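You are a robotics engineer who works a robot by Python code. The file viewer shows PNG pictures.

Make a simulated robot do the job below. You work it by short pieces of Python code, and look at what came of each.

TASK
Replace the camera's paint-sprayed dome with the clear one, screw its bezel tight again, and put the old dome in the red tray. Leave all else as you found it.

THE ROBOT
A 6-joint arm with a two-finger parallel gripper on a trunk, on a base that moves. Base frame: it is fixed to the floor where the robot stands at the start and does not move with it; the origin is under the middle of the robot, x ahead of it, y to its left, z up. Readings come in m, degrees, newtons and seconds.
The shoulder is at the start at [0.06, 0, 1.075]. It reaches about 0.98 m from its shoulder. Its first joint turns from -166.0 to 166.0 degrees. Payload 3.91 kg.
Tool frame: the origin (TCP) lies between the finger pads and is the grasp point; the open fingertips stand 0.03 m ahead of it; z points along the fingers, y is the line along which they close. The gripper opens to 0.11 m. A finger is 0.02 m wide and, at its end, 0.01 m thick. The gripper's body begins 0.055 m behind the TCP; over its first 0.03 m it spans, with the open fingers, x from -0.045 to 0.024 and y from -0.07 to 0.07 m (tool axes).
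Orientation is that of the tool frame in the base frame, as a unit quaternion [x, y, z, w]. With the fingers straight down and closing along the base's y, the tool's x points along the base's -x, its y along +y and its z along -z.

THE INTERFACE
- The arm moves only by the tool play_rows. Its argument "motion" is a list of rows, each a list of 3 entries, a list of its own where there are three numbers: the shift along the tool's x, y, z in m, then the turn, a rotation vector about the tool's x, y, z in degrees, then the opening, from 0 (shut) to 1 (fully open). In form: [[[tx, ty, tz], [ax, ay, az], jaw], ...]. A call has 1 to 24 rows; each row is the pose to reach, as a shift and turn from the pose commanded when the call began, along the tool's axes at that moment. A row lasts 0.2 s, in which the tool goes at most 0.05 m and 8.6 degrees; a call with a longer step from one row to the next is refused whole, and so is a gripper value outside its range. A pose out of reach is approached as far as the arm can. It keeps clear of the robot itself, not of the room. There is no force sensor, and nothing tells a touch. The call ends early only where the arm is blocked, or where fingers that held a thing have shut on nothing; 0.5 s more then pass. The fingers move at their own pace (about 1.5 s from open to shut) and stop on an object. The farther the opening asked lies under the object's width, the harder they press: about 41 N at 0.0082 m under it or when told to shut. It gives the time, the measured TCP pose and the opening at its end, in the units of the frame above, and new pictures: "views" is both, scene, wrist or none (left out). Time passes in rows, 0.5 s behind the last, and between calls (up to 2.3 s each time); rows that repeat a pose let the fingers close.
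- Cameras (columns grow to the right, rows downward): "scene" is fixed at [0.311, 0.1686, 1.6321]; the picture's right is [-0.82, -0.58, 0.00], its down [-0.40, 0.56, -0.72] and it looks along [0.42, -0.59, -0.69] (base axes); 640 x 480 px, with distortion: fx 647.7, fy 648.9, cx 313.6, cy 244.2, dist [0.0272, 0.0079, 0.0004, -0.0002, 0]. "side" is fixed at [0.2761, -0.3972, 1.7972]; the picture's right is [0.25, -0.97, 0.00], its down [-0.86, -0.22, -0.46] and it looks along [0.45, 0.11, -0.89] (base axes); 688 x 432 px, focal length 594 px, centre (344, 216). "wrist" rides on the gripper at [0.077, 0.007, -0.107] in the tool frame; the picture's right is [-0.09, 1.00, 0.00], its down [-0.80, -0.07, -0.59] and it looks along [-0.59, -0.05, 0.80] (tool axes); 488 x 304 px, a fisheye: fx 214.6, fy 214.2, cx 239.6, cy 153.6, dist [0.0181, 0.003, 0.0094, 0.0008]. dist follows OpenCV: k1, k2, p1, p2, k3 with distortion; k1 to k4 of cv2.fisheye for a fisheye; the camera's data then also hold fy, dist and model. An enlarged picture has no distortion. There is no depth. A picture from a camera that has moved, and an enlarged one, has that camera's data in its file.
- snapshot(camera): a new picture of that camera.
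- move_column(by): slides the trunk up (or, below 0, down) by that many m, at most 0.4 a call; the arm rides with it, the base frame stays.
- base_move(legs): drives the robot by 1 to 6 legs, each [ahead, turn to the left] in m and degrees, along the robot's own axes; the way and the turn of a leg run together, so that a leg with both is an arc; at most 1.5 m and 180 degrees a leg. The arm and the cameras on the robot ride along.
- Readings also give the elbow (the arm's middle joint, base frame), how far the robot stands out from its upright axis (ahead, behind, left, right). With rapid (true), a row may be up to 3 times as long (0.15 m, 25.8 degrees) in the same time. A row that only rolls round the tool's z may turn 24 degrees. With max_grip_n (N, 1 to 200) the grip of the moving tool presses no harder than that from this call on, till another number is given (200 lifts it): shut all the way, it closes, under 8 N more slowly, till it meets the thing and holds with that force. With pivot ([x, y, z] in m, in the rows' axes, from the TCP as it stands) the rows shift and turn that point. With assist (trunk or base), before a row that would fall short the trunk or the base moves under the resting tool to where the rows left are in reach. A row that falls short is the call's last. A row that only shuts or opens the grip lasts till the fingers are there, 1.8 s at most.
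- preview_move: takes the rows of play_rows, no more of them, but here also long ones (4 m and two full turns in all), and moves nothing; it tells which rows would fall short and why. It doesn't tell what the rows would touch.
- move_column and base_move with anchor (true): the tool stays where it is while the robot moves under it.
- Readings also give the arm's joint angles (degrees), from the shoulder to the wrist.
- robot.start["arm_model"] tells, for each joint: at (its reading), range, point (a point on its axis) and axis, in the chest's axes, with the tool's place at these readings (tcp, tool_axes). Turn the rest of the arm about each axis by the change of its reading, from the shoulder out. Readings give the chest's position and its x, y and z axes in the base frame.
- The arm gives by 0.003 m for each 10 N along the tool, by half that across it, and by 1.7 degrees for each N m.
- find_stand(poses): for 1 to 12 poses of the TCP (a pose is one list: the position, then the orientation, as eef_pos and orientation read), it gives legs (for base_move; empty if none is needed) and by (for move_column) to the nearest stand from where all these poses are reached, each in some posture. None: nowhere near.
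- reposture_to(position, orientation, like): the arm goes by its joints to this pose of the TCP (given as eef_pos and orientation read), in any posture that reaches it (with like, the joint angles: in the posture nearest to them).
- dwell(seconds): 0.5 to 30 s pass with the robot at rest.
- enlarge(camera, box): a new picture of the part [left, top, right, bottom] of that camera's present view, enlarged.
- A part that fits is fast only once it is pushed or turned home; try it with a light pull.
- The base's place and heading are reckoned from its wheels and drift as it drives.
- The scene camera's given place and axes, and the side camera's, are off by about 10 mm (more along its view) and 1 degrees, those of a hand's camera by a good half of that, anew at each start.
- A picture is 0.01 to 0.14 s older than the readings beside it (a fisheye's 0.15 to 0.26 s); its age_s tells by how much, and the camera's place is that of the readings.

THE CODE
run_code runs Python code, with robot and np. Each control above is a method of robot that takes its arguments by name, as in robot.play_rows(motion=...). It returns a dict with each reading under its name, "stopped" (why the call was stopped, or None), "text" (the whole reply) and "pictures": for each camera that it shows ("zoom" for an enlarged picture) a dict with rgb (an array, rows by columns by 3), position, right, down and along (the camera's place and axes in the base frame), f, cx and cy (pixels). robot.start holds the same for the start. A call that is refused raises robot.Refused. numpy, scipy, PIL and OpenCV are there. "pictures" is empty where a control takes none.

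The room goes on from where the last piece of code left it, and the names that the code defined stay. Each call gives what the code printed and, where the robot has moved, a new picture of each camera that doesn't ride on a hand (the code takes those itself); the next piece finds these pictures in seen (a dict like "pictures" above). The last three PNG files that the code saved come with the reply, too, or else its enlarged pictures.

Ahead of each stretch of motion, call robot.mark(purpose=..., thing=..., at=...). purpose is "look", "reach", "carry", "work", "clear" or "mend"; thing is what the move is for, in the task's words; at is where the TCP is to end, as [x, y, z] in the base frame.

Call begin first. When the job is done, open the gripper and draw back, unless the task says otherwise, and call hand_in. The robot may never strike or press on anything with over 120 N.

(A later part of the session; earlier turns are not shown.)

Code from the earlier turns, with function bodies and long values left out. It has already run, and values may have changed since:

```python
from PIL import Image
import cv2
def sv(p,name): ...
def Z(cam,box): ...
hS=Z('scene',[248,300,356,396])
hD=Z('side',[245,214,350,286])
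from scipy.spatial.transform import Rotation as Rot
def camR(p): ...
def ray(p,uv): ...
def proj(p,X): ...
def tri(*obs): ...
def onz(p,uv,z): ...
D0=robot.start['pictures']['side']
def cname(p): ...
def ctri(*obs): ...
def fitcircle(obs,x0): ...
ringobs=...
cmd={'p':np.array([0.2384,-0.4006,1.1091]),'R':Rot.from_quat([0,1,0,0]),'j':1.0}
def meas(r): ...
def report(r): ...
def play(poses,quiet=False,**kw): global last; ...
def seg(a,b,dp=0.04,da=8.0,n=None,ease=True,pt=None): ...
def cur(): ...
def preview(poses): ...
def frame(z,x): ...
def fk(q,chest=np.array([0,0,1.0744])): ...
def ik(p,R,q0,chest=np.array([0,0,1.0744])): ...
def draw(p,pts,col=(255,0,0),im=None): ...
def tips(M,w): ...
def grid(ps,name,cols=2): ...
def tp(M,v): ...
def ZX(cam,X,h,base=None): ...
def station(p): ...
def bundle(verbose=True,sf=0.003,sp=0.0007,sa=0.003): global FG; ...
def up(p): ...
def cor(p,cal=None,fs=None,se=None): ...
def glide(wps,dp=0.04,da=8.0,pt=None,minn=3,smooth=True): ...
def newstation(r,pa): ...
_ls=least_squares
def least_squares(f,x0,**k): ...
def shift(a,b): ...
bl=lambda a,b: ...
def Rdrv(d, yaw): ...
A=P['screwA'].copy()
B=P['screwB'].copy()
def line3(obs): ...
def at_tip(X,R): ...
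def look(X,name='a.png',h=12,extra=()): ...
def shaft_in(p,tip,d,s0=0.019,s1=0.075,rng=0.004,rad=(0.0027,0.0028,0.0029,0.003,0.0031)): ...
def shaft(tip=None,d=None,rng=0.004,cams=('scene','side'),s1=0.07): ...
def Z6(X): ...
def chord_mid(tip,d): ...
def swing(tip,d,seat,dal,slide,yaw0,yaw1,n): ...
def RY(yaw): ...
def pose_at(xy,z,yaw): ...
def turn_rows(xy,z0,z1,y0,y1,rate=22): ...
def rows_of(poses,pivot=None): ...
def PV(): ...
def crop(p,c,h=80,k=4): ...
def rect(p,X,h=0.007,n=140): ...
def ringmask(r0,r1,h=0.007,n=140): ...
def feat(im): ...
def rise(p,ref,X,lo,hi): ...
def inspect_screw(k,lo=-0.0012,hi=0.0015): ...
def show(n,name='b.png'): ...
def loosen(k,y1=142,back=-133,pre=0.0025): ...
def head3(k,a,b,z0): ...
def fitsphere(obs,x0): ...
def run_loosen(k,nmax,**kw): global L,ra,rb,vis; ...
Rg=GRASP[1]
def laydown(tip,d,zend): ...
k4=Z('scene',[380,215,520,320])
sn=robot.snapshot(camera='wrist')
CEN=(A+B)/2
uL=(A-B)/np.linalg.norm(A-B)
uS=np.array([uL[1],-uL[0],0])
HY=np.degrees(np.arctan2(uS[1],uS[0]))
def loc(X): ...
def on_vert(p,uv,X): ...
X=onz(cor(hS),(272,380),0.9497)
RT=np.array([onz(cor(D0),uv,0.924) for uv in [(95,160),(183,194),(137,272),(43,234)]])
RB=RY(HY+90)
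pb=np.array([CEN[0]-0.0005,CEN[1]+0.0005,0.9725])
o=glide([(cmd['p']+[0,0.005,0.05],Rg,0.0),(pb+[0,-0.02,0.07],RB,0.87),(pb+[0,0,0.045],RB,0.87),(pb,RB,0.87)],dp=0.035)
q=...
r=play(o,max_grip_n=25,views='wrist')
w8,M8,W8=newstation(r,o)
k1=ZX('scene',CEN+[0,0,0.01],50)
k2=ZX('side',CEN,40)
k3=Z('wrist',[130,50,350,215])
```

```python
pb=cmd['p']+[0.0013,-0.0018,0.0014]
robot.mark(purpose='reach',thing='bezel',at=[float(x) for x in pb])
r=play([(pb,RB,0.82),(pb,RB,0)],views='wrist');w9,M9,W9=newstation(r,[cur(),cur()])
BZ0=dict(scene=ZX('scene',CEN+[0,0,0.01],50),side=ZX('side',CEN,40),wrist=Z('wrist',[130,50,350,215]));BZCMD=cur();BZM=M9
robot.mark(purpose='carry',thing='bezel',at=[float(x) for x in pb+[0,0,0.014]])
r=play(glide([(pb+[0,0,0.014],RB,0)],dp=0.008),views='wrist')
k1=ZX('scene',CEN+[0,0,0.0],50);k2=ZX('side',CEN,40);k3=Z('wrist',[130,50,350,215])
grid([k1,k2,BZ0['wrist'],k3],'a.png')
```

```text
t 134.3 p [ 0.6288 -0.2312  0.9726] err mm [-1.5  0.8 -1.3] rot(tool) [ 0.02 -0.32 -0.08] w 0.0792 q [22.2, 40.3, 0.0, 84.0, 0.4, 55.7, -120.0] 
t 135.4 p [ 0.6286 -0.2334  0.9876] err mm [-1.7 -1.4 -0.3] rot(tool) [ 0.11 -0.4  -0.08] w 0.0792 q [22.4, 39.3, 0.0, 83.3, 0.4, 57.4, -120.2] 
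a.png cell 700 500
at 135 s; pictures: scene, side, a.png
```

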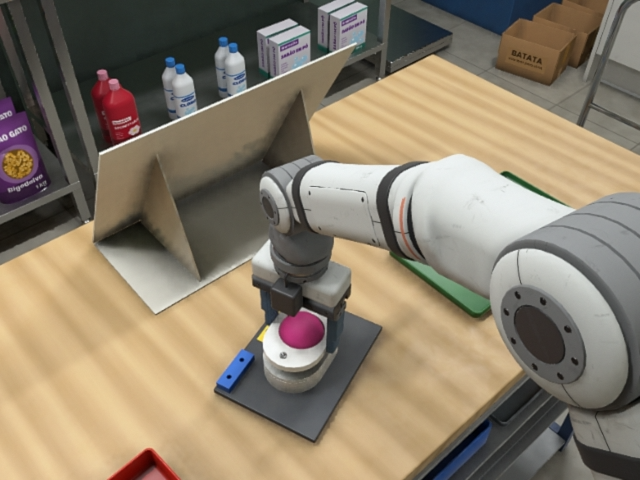

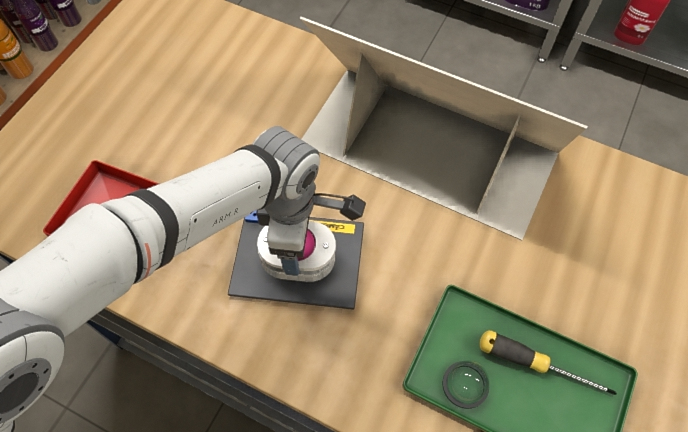

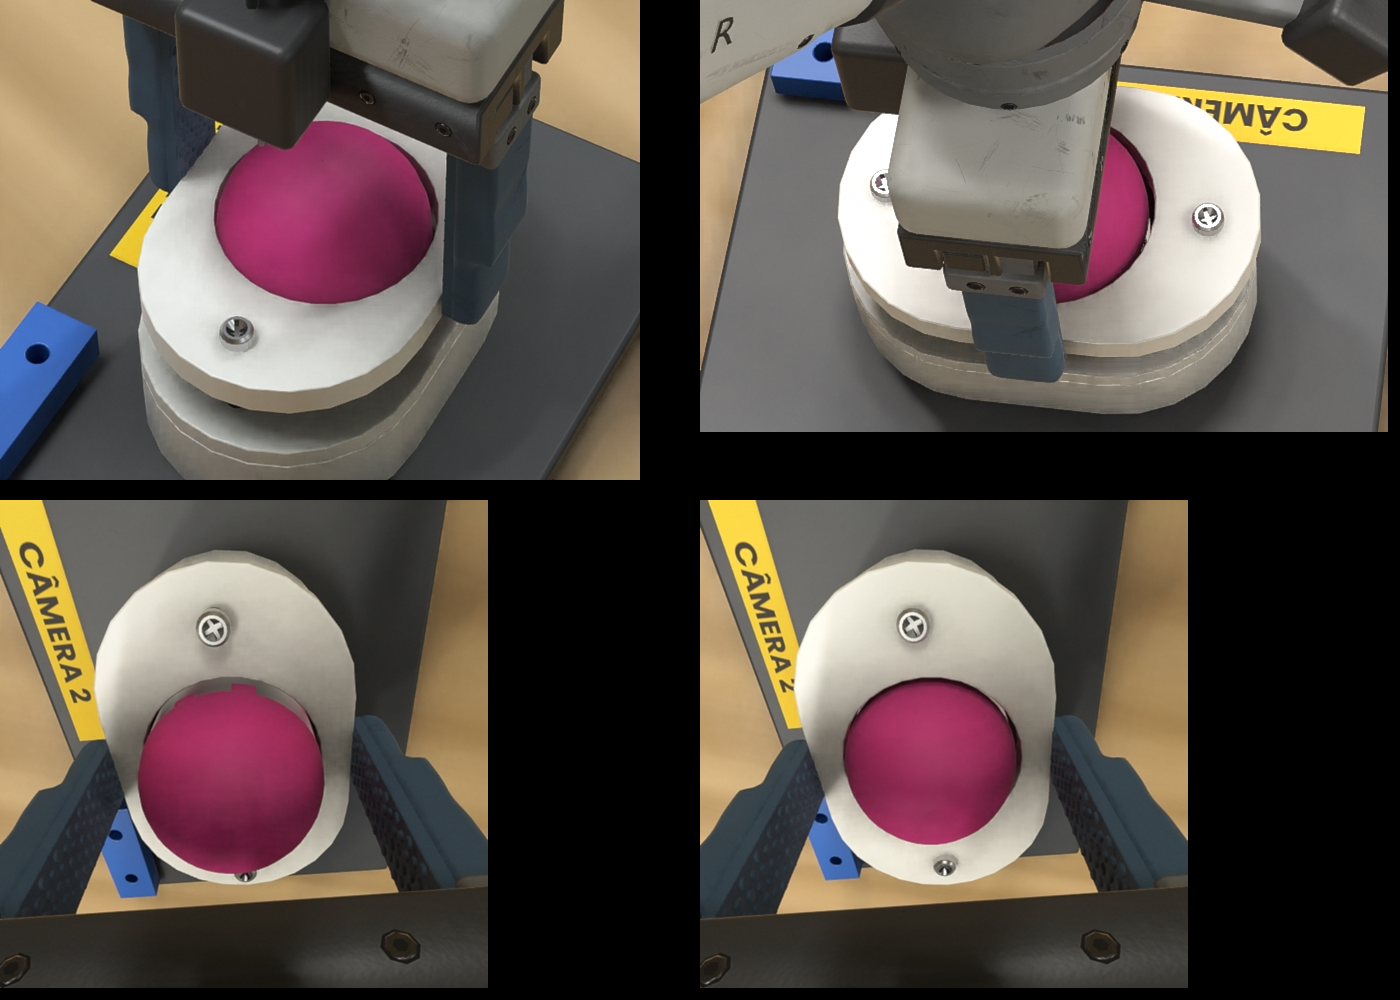

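```python
PARK=np.array([0.772,-0.068,0.9345])
o=glide([(pb+[0,0,0.085],RB,0),(PARK+[-0.045,-0.05,0.12],RB,0),(PARK+[0,0,0.055],RB,0),(PARK+[0,0,0.016],RB,0)],dp=0.03)
o=o[:-1]+[(PARK+[0,0,z],RB,0) for z in (0.012,0.007,0.0035,0.002)]
for p_ in o: print(p_[0])
pv=preview(o)
if 'every row' in pv['text']:
    robot.mark(purpose='carry',thing='bezel',at=[float(x) for x in PARK])
    r=play(o,views='wrist');w10,M10,W10=newstation(r,o)
    k1=ZX('scene',PARK+[0,0,-0.02],50);k2=ZX('side',PARK+[0,0,-0.02],40);k3=Z('wrist',[130,50,350,215])
    grid([k1,k2,k3],'a.png')
```

```text
[ 0.6303 -0.232   1.0008]
[ 0.6303 -0.232   1.0267]
[ 0.6339 -0.2276  1.0539]
[ 0.6519 -0.2065  1.0579]
[ 0.6704 -0.1846  1.0571]
[ 0.689  -0.1628  1.0562]
[ 0.7076 -0.1409  1.0554]
[ 0.7259 -0.1195  1.0511]
[ 0.7411 -0.1023  1.0342]
[ 0.7549 -0.087   1.0142]
[ 0.7678 -0.0727  0.993 ]
[ 0.772  -0.068   0.9683]
[ 0.772  -0.068   0.9539]
[ 0.772  -0.068   0.9465]
[ 0.772  -0.068   0.9415]
[ 0.772 -0.068  0.938]
[ 0.772  -0.068   0.9365]
every row is in reach
t 139.2 p [ 0.7703 -0.0688  0.9363] err mm [-1.7 -0.8 -0.2] rot(tool) [ 0.11 -0.4  -0.08] w 0.0792 q [5.6, 57.9, 0.0, 55.6, 0.3, 66.4, -103.3] 
a.png cell 700 500
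at 139 s; pictures: scene, side, a.png
```

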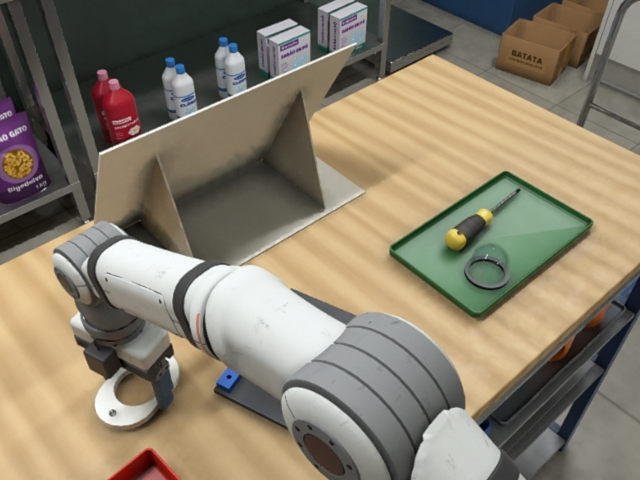

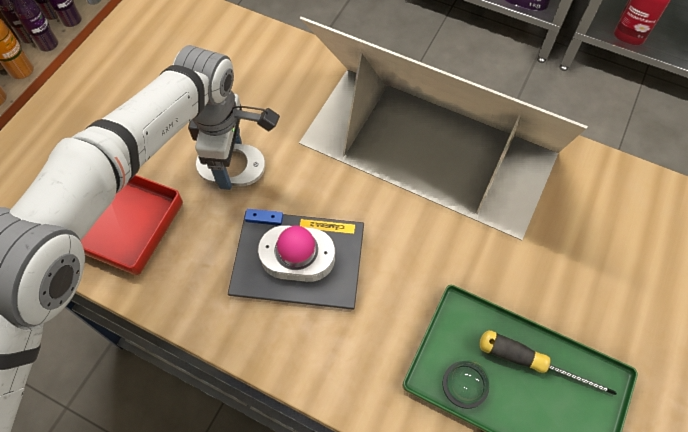

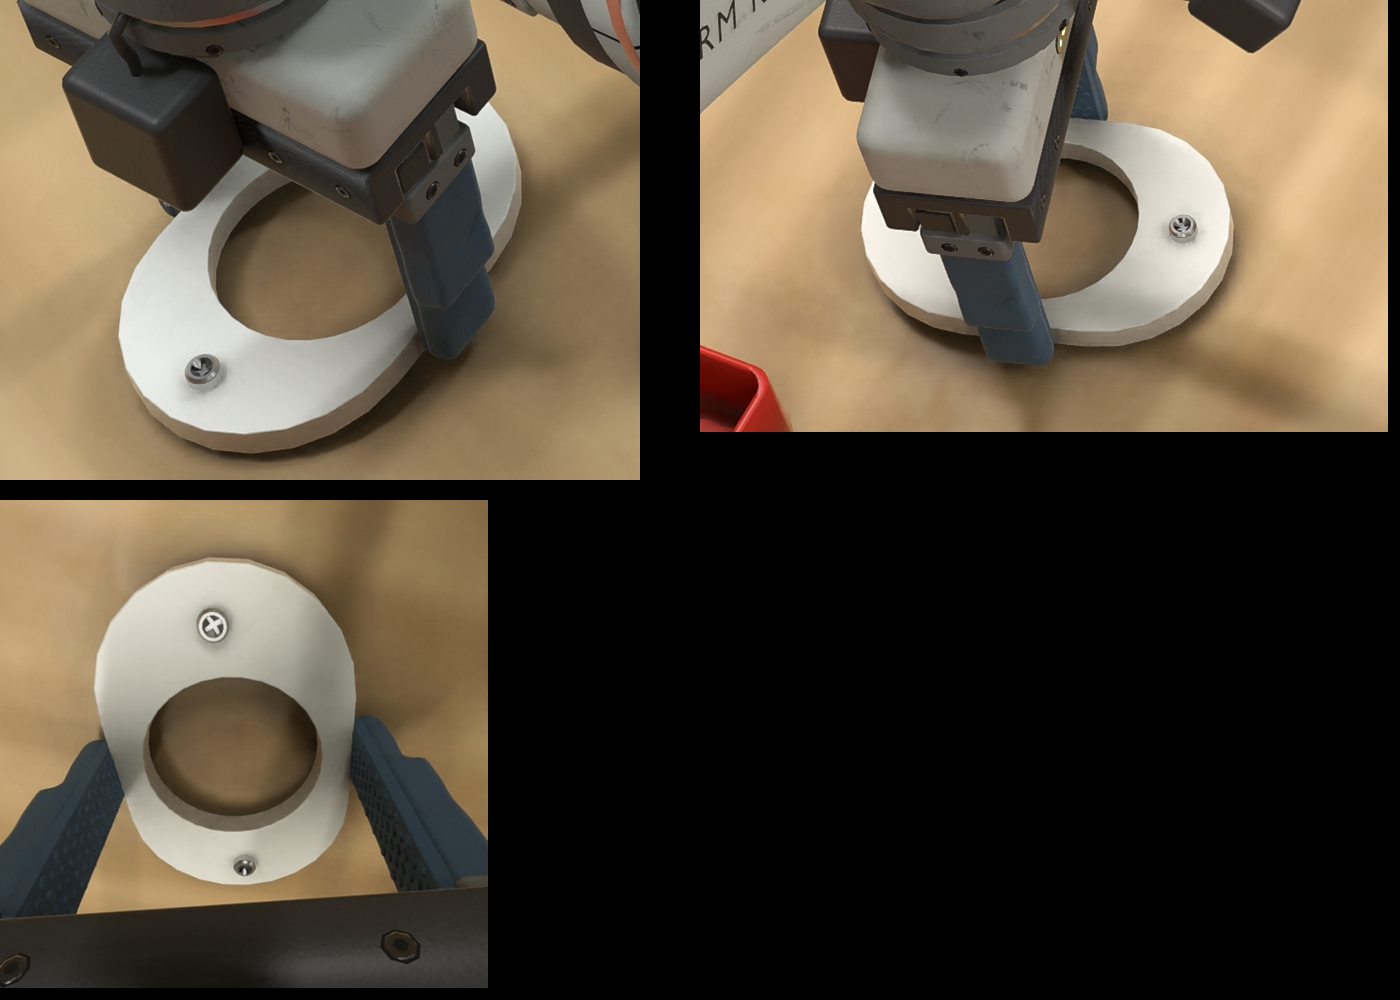

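```python
print(ctri((k2,(483,227)),(k3,(212,126))),ctri((k1,(201,367)),(k3,(244,368))))
r=play([(cmd['p']+[0,0,-0.003],RB,0),(cmd['p']+[0,0,-0.0042],RB,0)],views='wrist');w11,M11,W11=newstation(r,[cur(),cur()])
k1=ZX('scene',PARK+[0,0,-0.02],50);k2=ZX('side',PARK+[0,0,-0.02],40);k3=Z('wrist',[130,50,350,215]);k4=Z('side',[245,214,350,286])
grid([k1,k2,k3,k4],'a.png')
```

```text
(array([ 0.7765, -0.1138,  0.9205]), [5.825892919437591e-05, 5.825892919437428e-05]) (array([ 0.7655, -0.022 ,  0.9195]), [0.000744935733088553, 0.0007449357330884435])
t 140.1 p [ 0.7705 -0.0689  0.9311] err mm [-1.5 -0.9 -1.2] rot(tool) [ 0.02 -0.32 -0.08] w 0.0792 q [5.6, 58.1, 0.0, 56.0, 0.3, 65.8, -103.3] 
a.png cell 700 500
at 140 s; pictures: scene, side, a.png
```

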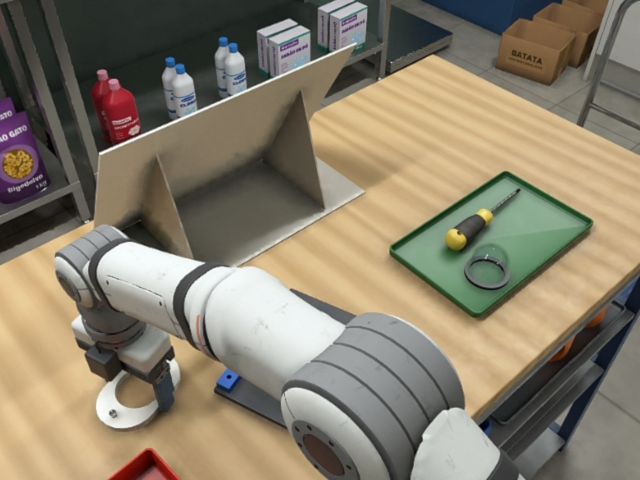

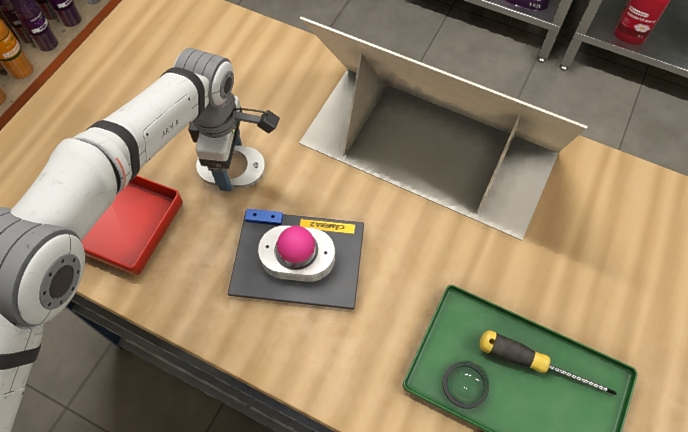

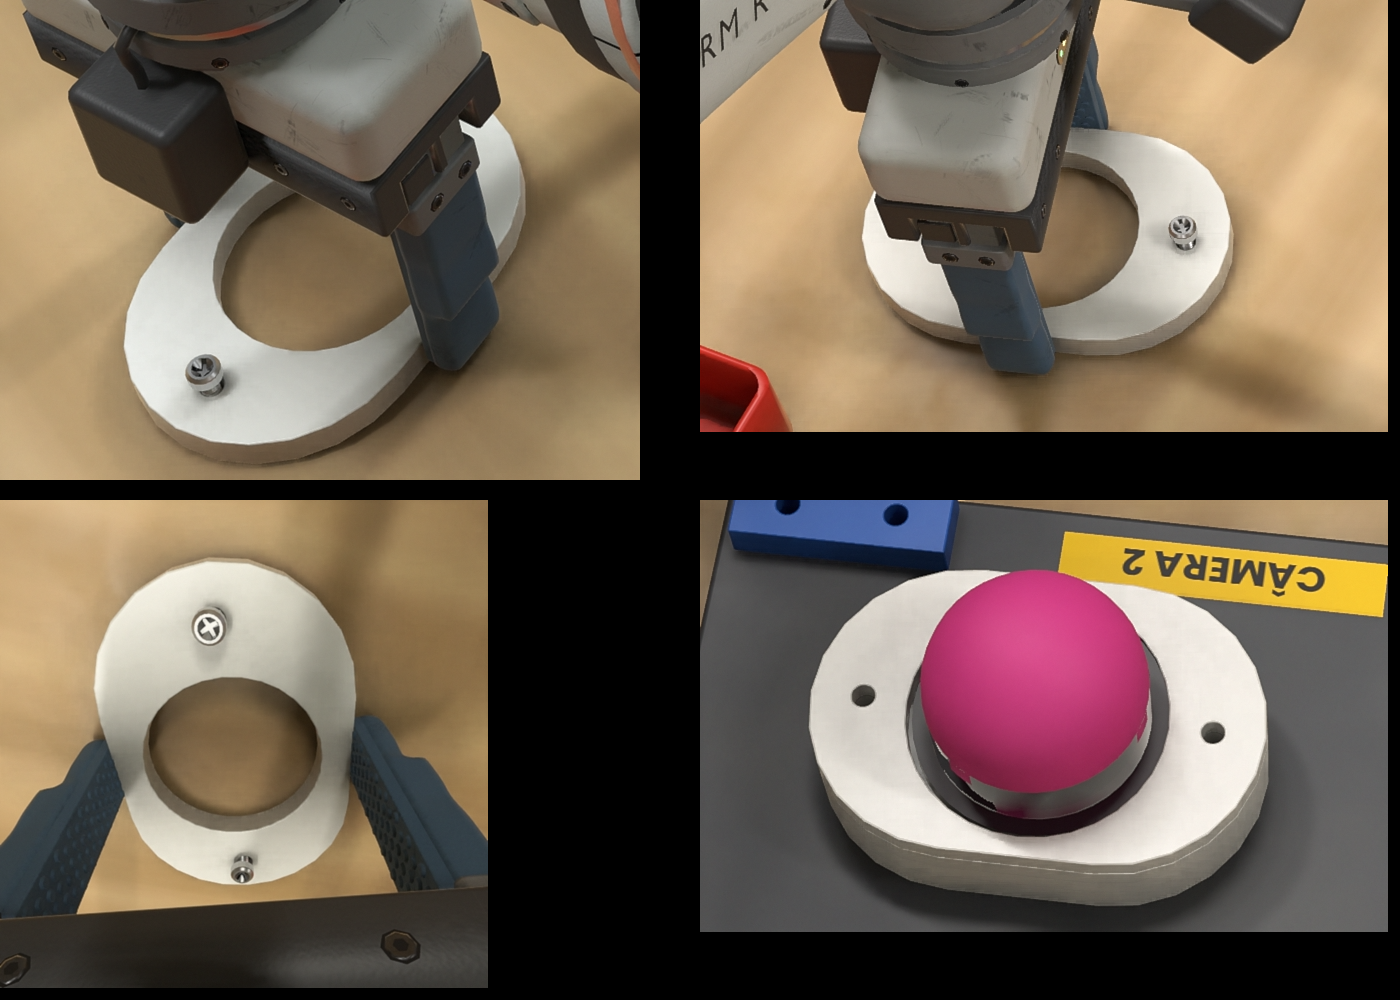

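```python
cmd['p']=cmd['p']+[-0.0016,0,-0.0009];cmd['R']=cmd['R']*Rot.from_rotvec([0.06,-0.36,-0.06],degrees=True)
BZPARK=cur();BZHOME=(BZCMD[0]+[-0.0016,0,-0.0009],cmd['R'],0);BASE_D=k4
robot.mark(purpose='clear',thing='bezel',at=[float(x) for x in cmd['p']])
r=play([(cmd['p'],cmd['R'],0.86)])
pd=np.array([CEN[0],CEN[1],0.976])
o=glide([(cmd['p']+[0,0,0.055],RB,0.86),(cmd['p']+[-0.045,-0.05,0.105],RB,0.8),(pd+[0,0,0.062],RB,0.7),(pd,RB,0.7)],dp=0.035)
robot.mark(purpose='reach',thing='paint-sprayed dome',at=[float(x) for x in pd])
r=play(o,views='wrist');w12,M12,W12=newstation(r,o)
k1=ZX('scene',CEN+[0,0,0.0],50);k2=ZX('side',PARK+[0,0,-0.02],40);k3=Z('wrist',[130,50,350,215]);k4=ZX('scene',PARK+[0,0,-0.02],50)
BZP=(k4,k2)
grid([k1,k3,k4,k2],'a.png')
r1=Z('side',[30,145,200,290]);r2=Z('scene',[110,435,190,480]);grid([r1,r2],'b.png')
```

```text
t 140.8 p [ 0.7709 -0.0689  0.9307] err mm [ 0.5 -0.9 -0.7] rot(tool) [-0.04  0.04 -0.02] w 0.0948 q [5.6, 58.2, 0.0, 55.9, 0.3, 65.9, -103.3] 
t 143.7 p [ 0.6299 -0.234   0.9768] err mm [ 0.4 -3.3  0.8] rot(tool) [-0.08 -0.09 -0.08] w 0.0771 q [22.3, 40.1, 0.0, 83.6, 0.1, 56.3, -120.0] 
a.png cell 700 500
b.png cell 700 500
at 144 s; pictures: scene, side, a.png, b.png
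```

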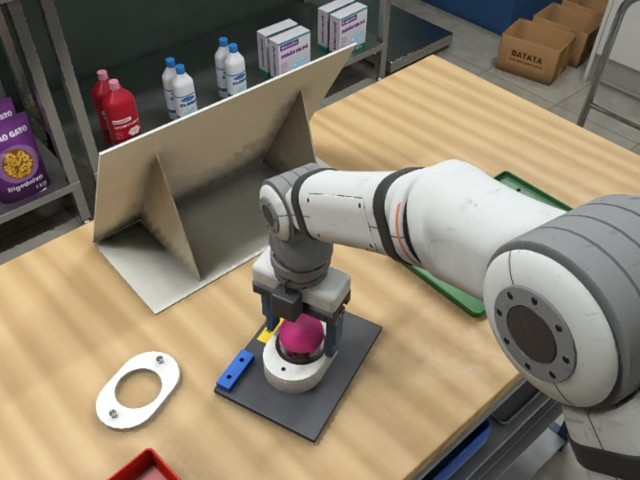

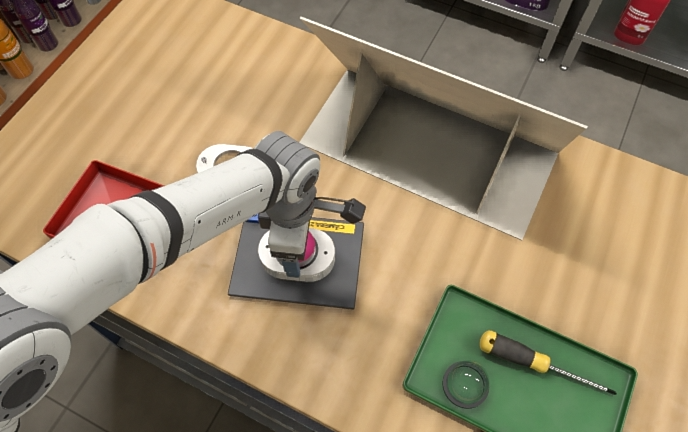

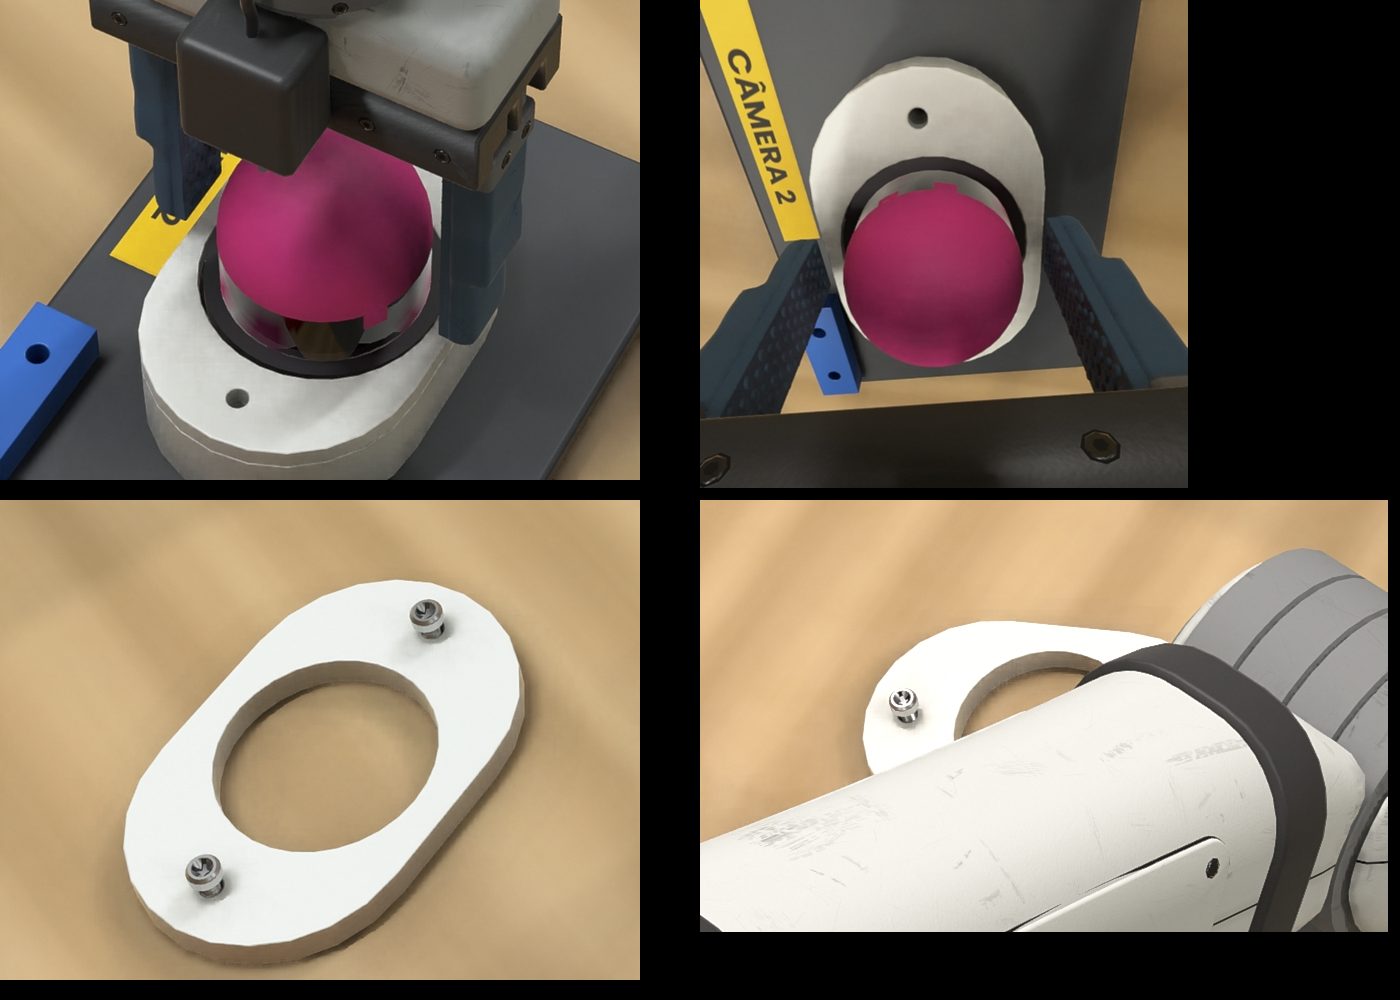

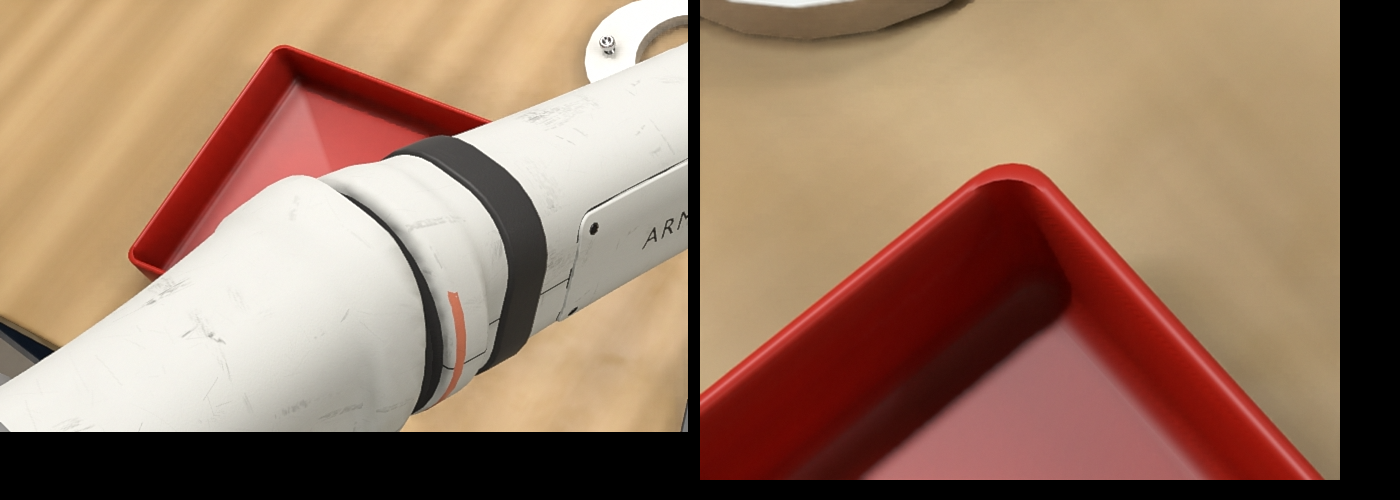

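```python
rc=ctri((r1,(529,136)),(r2,(313,171)));print(rc, 'floor',on_vert(r2,(365,300),rc[0]))
RT=np.array([onz(cor(r1),uv,rc[0][2]) for uv in [(281,46),(529,136),(396,363),(132,257)]]);print(RT,RT.mean(0))
pd=cmd['p']+[-0.0006,0.0022,-0.0006]
robot.mark(purpose='reach',thing='paint-sprayed dome',at=[float(x) for x in pd])
r=play([(pd,RB,0.64),(pd,RB,0)],max_grip_n=12,views='wrist')
DM0=dict(scene=ZX('scene',CEN,50),side=ZX('side',CEN,40),wrist=Z('wrist',[130,50,350,215]));DMM=meas(r);DMCMD=cur()
if 0.054<r['width']<0.060:
    pr=np.r_[RT.mean(0)[:2],0.9465];RR=RY(HY+90+15)
    o=glide([(pd+[0,0,0.085],RB,0),(pr+[0,-0.02,0.10],RR,0),(pr+[0,0,0.06],RR,0),(pr,RR,0)],dp=0.035)
    o=[(pd+[0,0,0.005],RB,0)]+o
    robot.mark(purpose='carry',thing='paint-sprayed dome',at=[float(x) for x in pr])
    r=play(o,views='wrist');w13,M13,W13=newstation(r,o)
    grid([Z('side',[30,145,200,290]),Z('wrist',[130,50,350,215]),Z('side',[245,214,350,286]),Z('side',[432,350,500,414])],'a.png')
```

```text
(array([ 0.6849, -0.0095,  0.9367]), [0.001369431977183819, 0.001369431977183598]) floor 0.8943593671417349
[[ 0.7081  0.1503  0.9367]
 [ 0.6864 -0.0091  0.9367]
 [ 0.5419  0.0081  0.9367]
 [ 0.5649  0.1703  0.9367]] [0.6253 0.0799 0.9367]
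t 145.8 p [ 0.6289 -0.231   0.9763] err mm [ 0.  -2.5  0.9] rot(tool) [-0.    0.   -0.25] w 0.0576 q [22.0, 40.0, 0.0, 84.1, -0.1, 55.9, -119.6] 
t 149.4 p [0.6246 0.0796 0.947 ] err mm [-0.7 -0.3  0.5] rot(tool) [-0.41  0.   -0.13] w 0.0576 q [-8.0, 37.1, 0.0, 94.8, 0.0, 48.5, -104.6] 
a.png cell 700 500
at 149 s; pictures: scene, side, a.png
```

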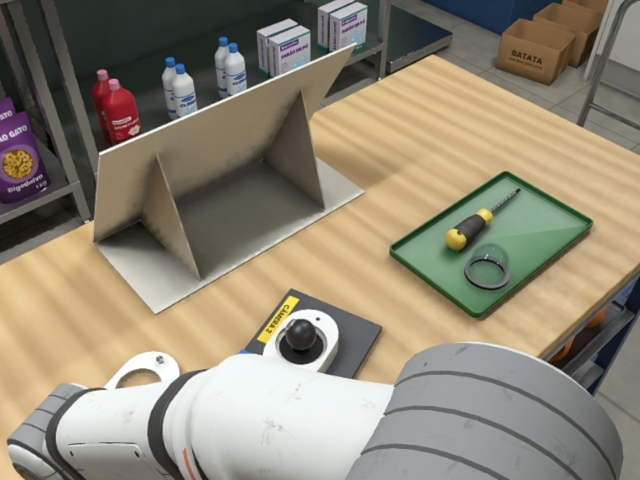

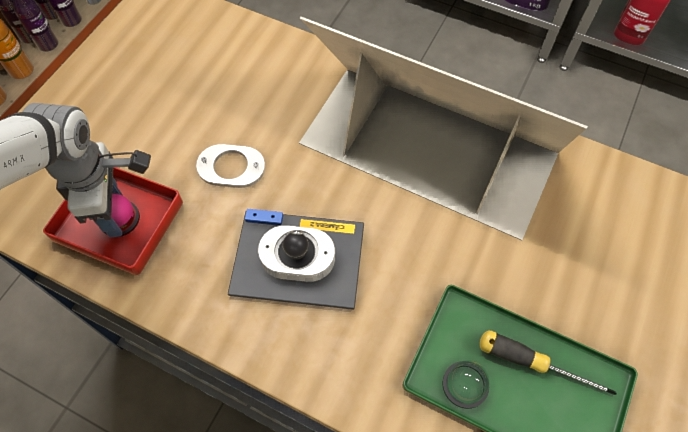

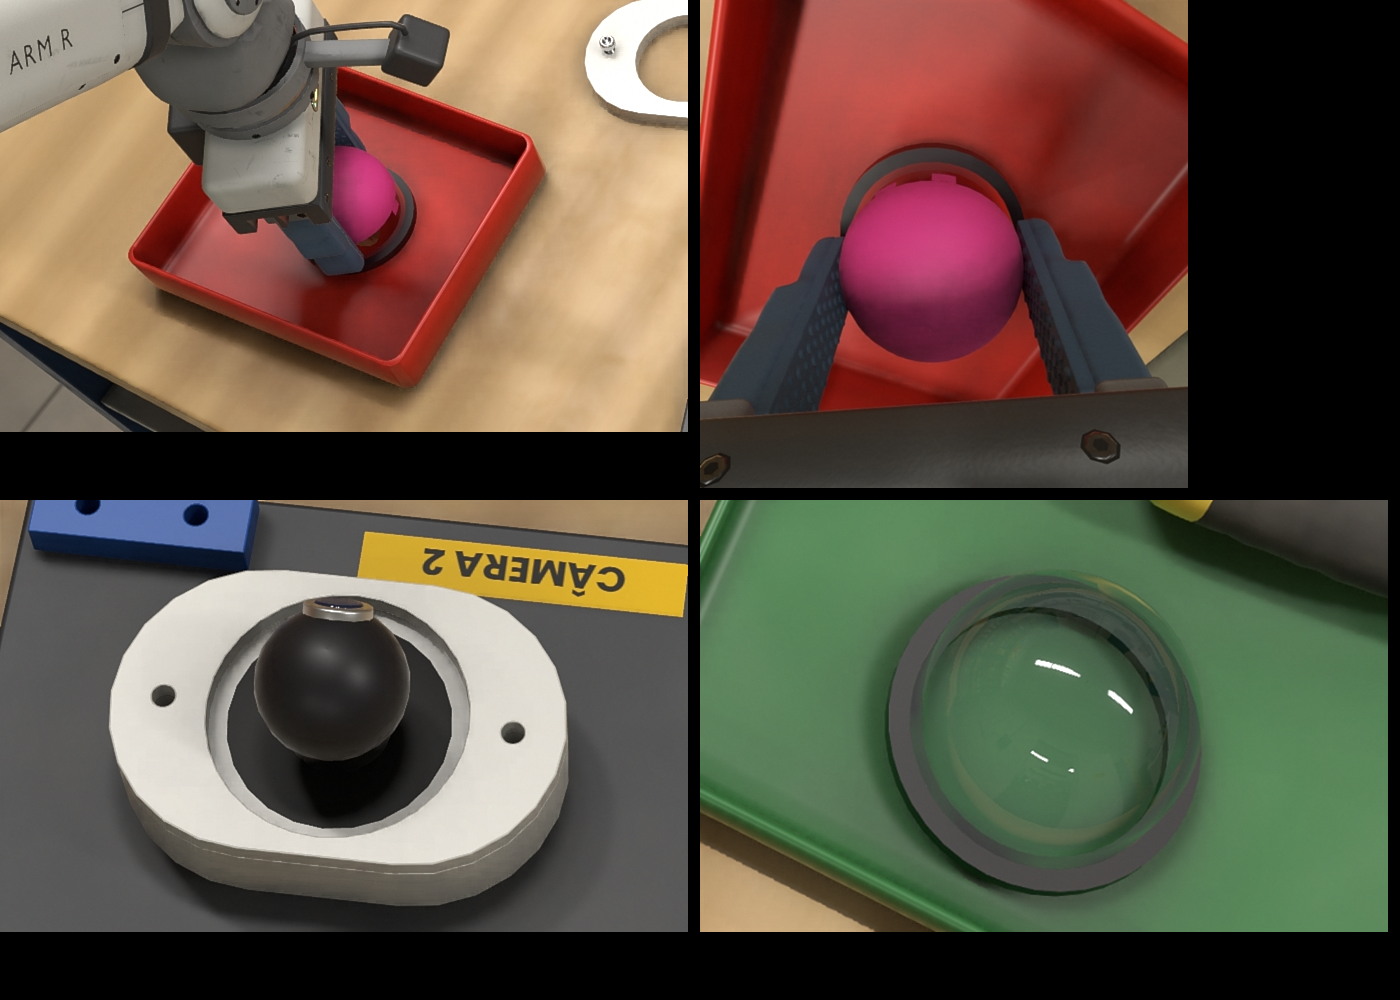

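```python
kd=Z('side',[432,350,500,414])
pts=np.array([onz(cor(kd),uv,0.9102)[:2] for uv in [(189,215),(206,142),(262,92),(501,255),(472,336),(352,391),(241,341)]])
s=_ls(lambda x:np.linalg.norm(pts-x[:2],axis=1)-x[2],[0.5,-0.52,0.034]);print(s.x,s.fun);print(fitcircle(ringobs,[0.49,-0.51,0.95,0.033]))
CD=s.x[:2]
kb=Z('side',[245,214,350,286]);EMPTY=kb
pts=np.array([onz(cor(kb),uv,0.941)[:2] for uv in [(205,215),(232,144),(440,138),(470,215),(432,301),(335,337),(243,302)]])
s=_ls(lambda x:np.linalg.norm(pts-x[:2],axis=1)-x[2],[0.63,-0.23,0.034]);print('recess',s.x,s.fun)
print('holes',onz(cor(kb),(163,196),0.941),onz(cor(kb),(513,233),0.941))
p_=cmd['p']+[0,0,-0.0014]
robot.mark(purpose='clear',thing='paint-sprayed dome',at=[float(x) for x in p_])
r=play([(p_,RR,0),(p_,RR,0.7)])
pc=np.r_[CD[0],CD[1]+0.001,0.947];RC=RY(10)
o=glide([(p_+[0,0,0.075],RR,0.7),(np.array([0.585,-0.12,1.06]),RY(80),0.7),(np.array([0.535,-0.34,1.055]),RY(40),0.7),(pc+[0,0,0.065],RC,0.7),(pc,RC,0.7)],dp=0.042)
robot.mark(purpose='reach',thing='clear dome',at=[float(x) for x in pc])
r=play(o,views='wrist');w14,M14,W14=newstation(r,o)
k3=Z('wrist',[130,50,350,215])
grid([Z('side',[30,145,200,290]),k3,ZX('scene',pc+[0,0,-0.02],45),ZX('side',pc+[0,0,-0.02],45)],'a.png')
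```

```text
[ 0.4956 -0.5234  0.0335] [-0.0002  0.0004 -0.0002  0.     -0.      0.     -0.    ]
(array([ 0.4993, -0.5225,  0.9102,  0.0337]), np.float64(0.0004907725186255457))
recess [ 0.6291 -0.2308  0.0346] [ 0.      0.0004 -0.0004 -0.0001  0.0006 -0.0001 -0.0005]
holes [ 0.6231 -0.185   0.941 ] [ 0.6349 -0.2765  0.941 ]
t 150.5 p [0.6261 0.0793 0.9469] err mm [ 0.8 -0.6  1.8] rot(tool) [-0.41  0.   -0.13] w 0.0775 q [-8.0, 37.3, 0.0, 94.6, 0.0, 48.5, -104.6] 
t 155.0 p [ 0.497  -0.5232  0.9488] err mm [ 1.4 -0.8  1.8] rot(tool) [ 0.24 -0.09 -0.1 ] w 0.0775 q [50.2, 51.4, 0.0, 66.7, 0.0, 61.7, -60.2] 
a.png cell 700 500
at 155 s; pictures: scene, side, a.png
```

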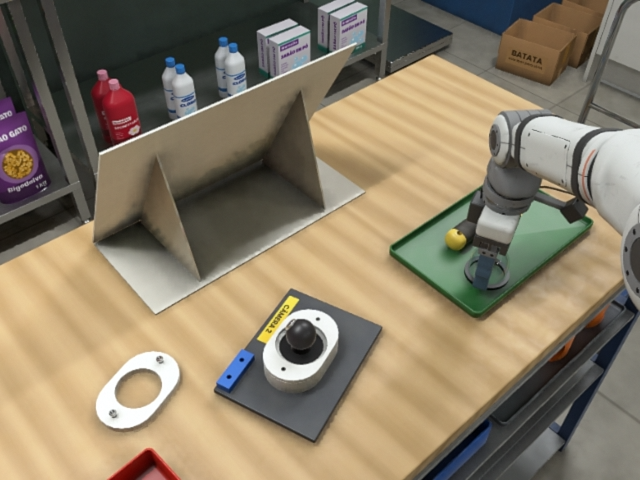

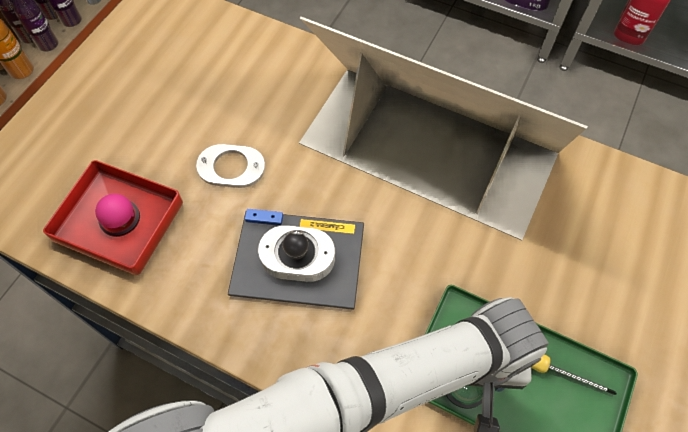

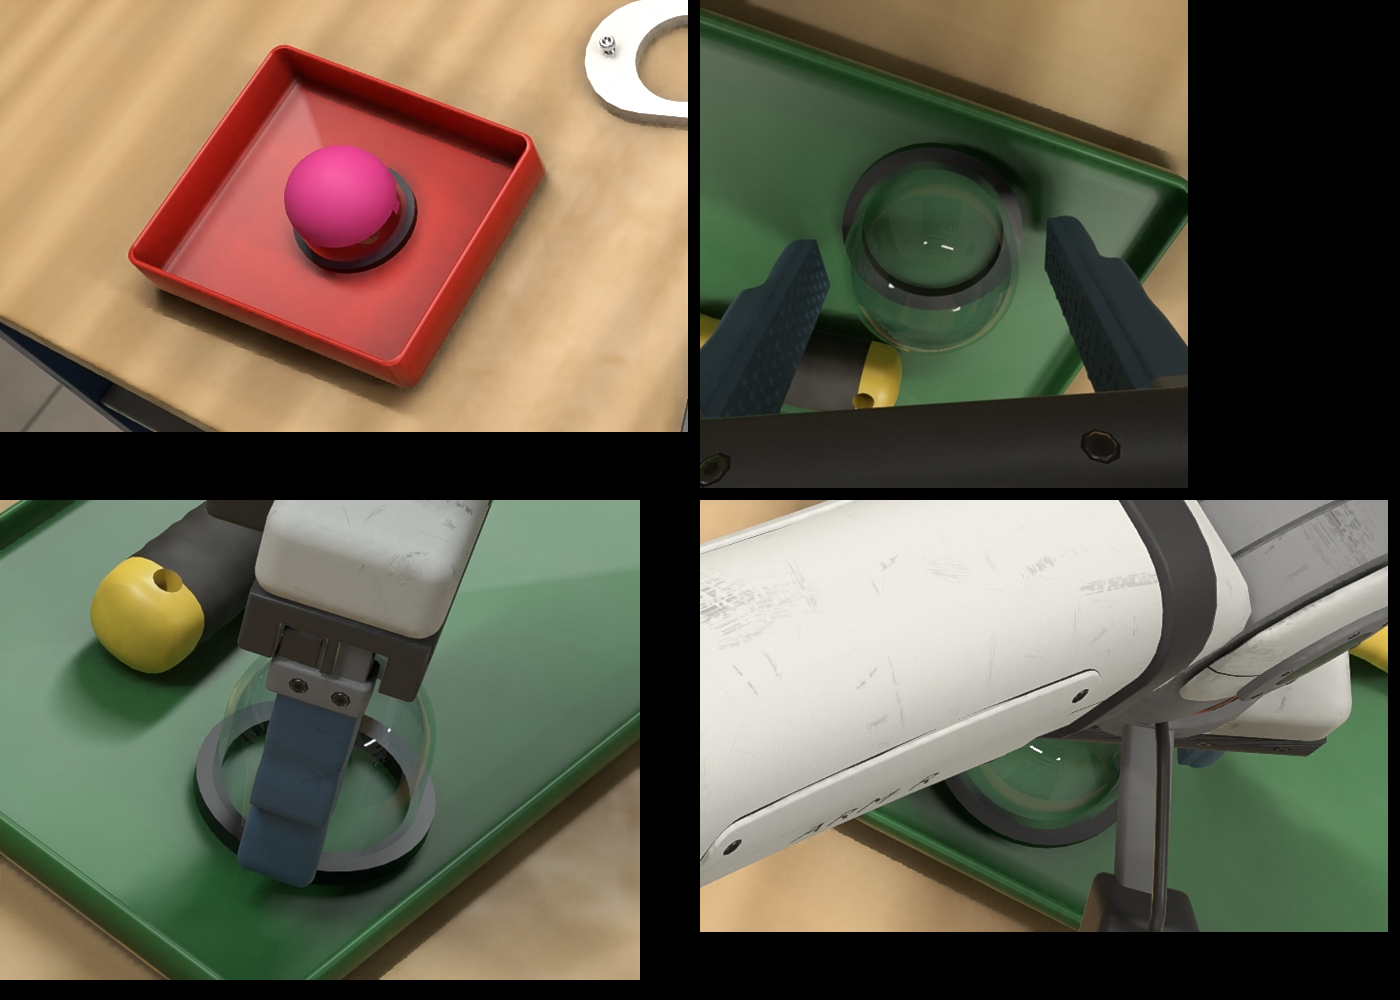

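```python
pc=cmd['p']+[-0.001,0,-0.0018]
robot.mark(purpose='reach',thing='clear dome',at=[float(x) for x in pc])
r=play([(pc,RC,0.64),(pc,RC,0)],max_grip_n=12)
if 0.054<r['width']<0.060:
    ph=np.array([0.6292,-0.2305,1.018])
    o=glide([(pc+[0,0,0.05],RC,0),(np.array([0.555,-0.39,1.05]),RY(48),0),(ph+[0,-0.005,0.036],RB,0),(ph,RB,0)],dp=0.035)
    robot.mark(purpose='carry',thing='clear dome',at=[float(x) for x in ph])
    r=play(o,views='wrist');w15,M15,W15=newstation(r,o)
    k1=ZX('scene',CEN+[0,0,0.015],42);k2=ZX('side',CEN+[0,0,0.015],34);k3=Z('wrist',[150,60,330,200])
    grid([k1,k2,k3],'a.png')
```

```text
t 156.7 p [ 0.4967 -0.5228  0.947 ] err mm [ 2.1 -0.4  1.8] rot(tool) [ 0.23  0.02 -0.1 ] w 0.0562 q [50.2, 51.4, 0.0, 66.9, -0.1, 61.4, -60.2] 
t 160.4 p [ 0.6283 -0.2313  1.0184] err mm [-0.9 -0.8  0.4] rot(tool) [ 0.01 -0.16 -0.08] w 0.0562 q [22.1, 37.2, 0.0, 81.8, 0.2, 61.0, -119.7] 
a.png cell 700 500
at 160 s; pictures: scene, side, a.png
```

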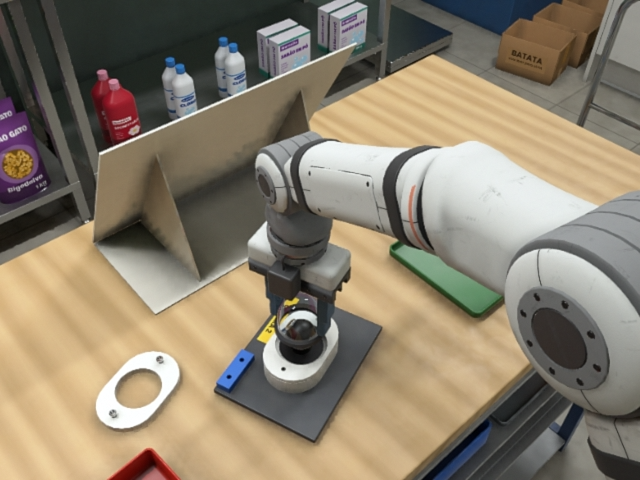

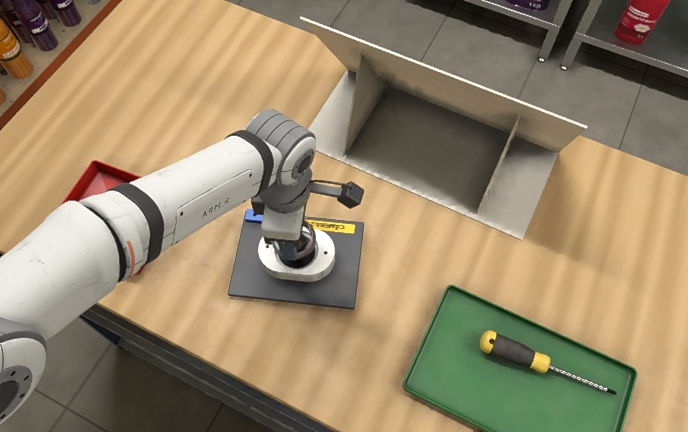

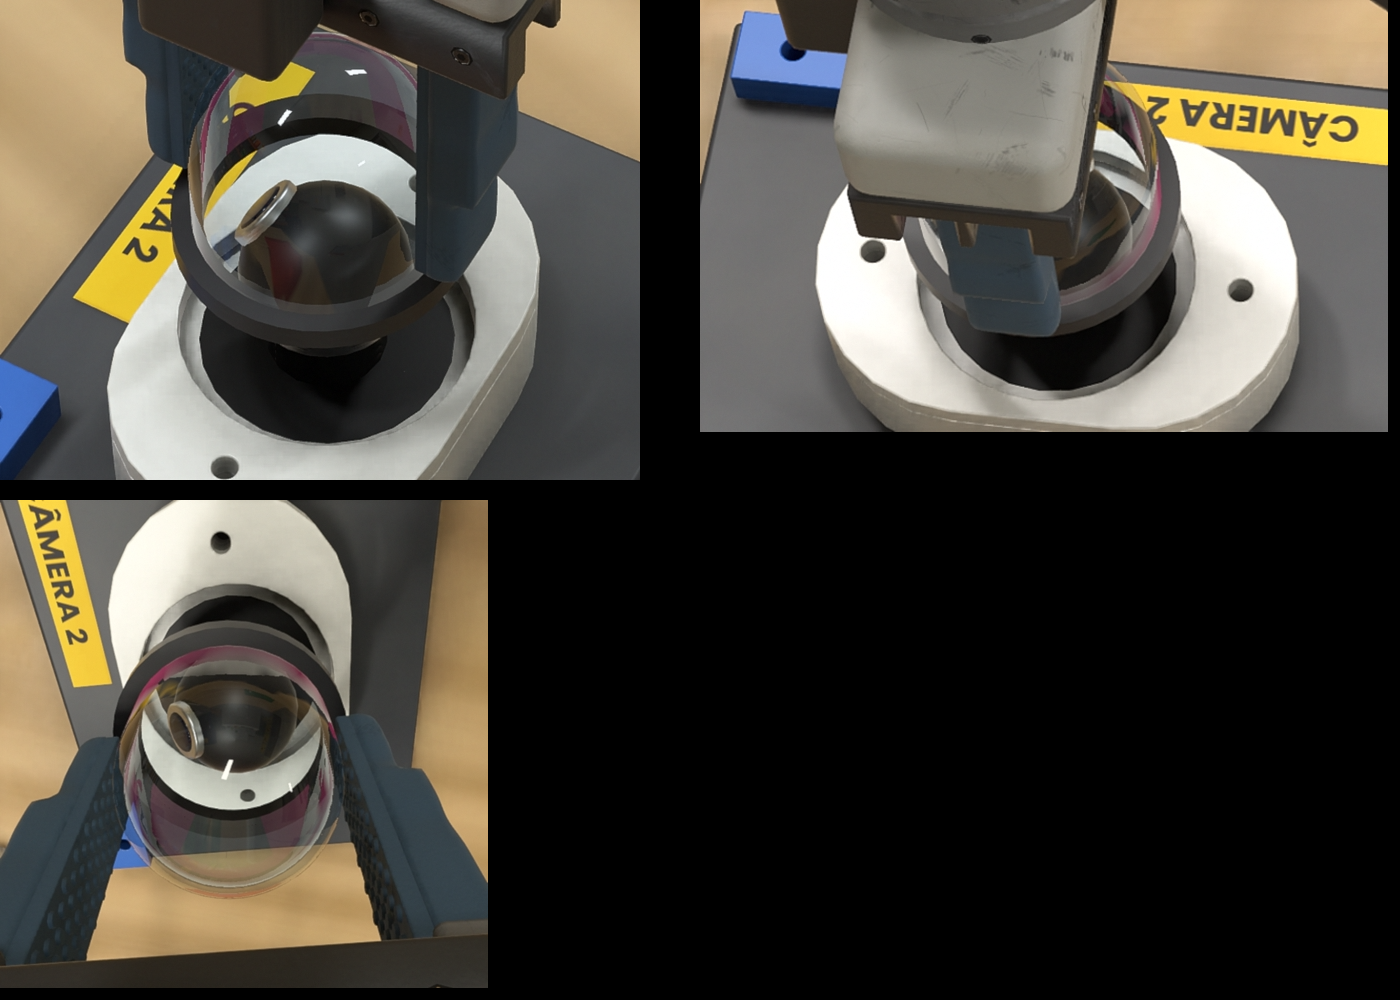

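```python
fo=[(k1,[(172,215),(200,287),(255,320),(320,332),(390,318),(435,290),(310,94),(183,170)]),(k2,[(481,190),(465,255),(420,305),(370,325),(204,220),(225,280),(462,125)])]
c,e=fitcircle(fo,[0.63,-0.23,0.98,0.034]);print(c,e)
def circ(c,r,n=48): a=np.linspace(0,2*np.pi,n,endpoint=False);return np.c_[c[0]+r*np.cos(a),c[1]+r*np.sin(a),np.full(n,c[2])]
def draw2(p,sets,k=2):
    im=cv2.resize(p['rgb'],None,fx=k,fy=k,interpolation=cv2.INTER_CUBIC)
    im=(255*(im/255.)**0.7).astype(np.uint8)
    for pts,col in sets:
        for u,v in np.atleast_2d(proj(cor(p),pts))*k: cv2.circle(im,(int(u*16),int(v*16)),24,col,-1,cv2.LINE_AA,4)
    return im
SEATC=np.array([0.6293,-0.2307,0.941])
sets=[(circ(c,c[3]),(0,255,0)),(circ(SEATC,0.0346),(255,0,0))]
Image.fromarray(draw2(k1,sets)).save('a.png');Image.fromarray(draw2(k2,sets)).save('b.png')
```

```text
[ 0.6296 -0.2302  0.9816  0.0336] 0.0006000051936456141
at 160 s; pictures: a.png, b.png
```

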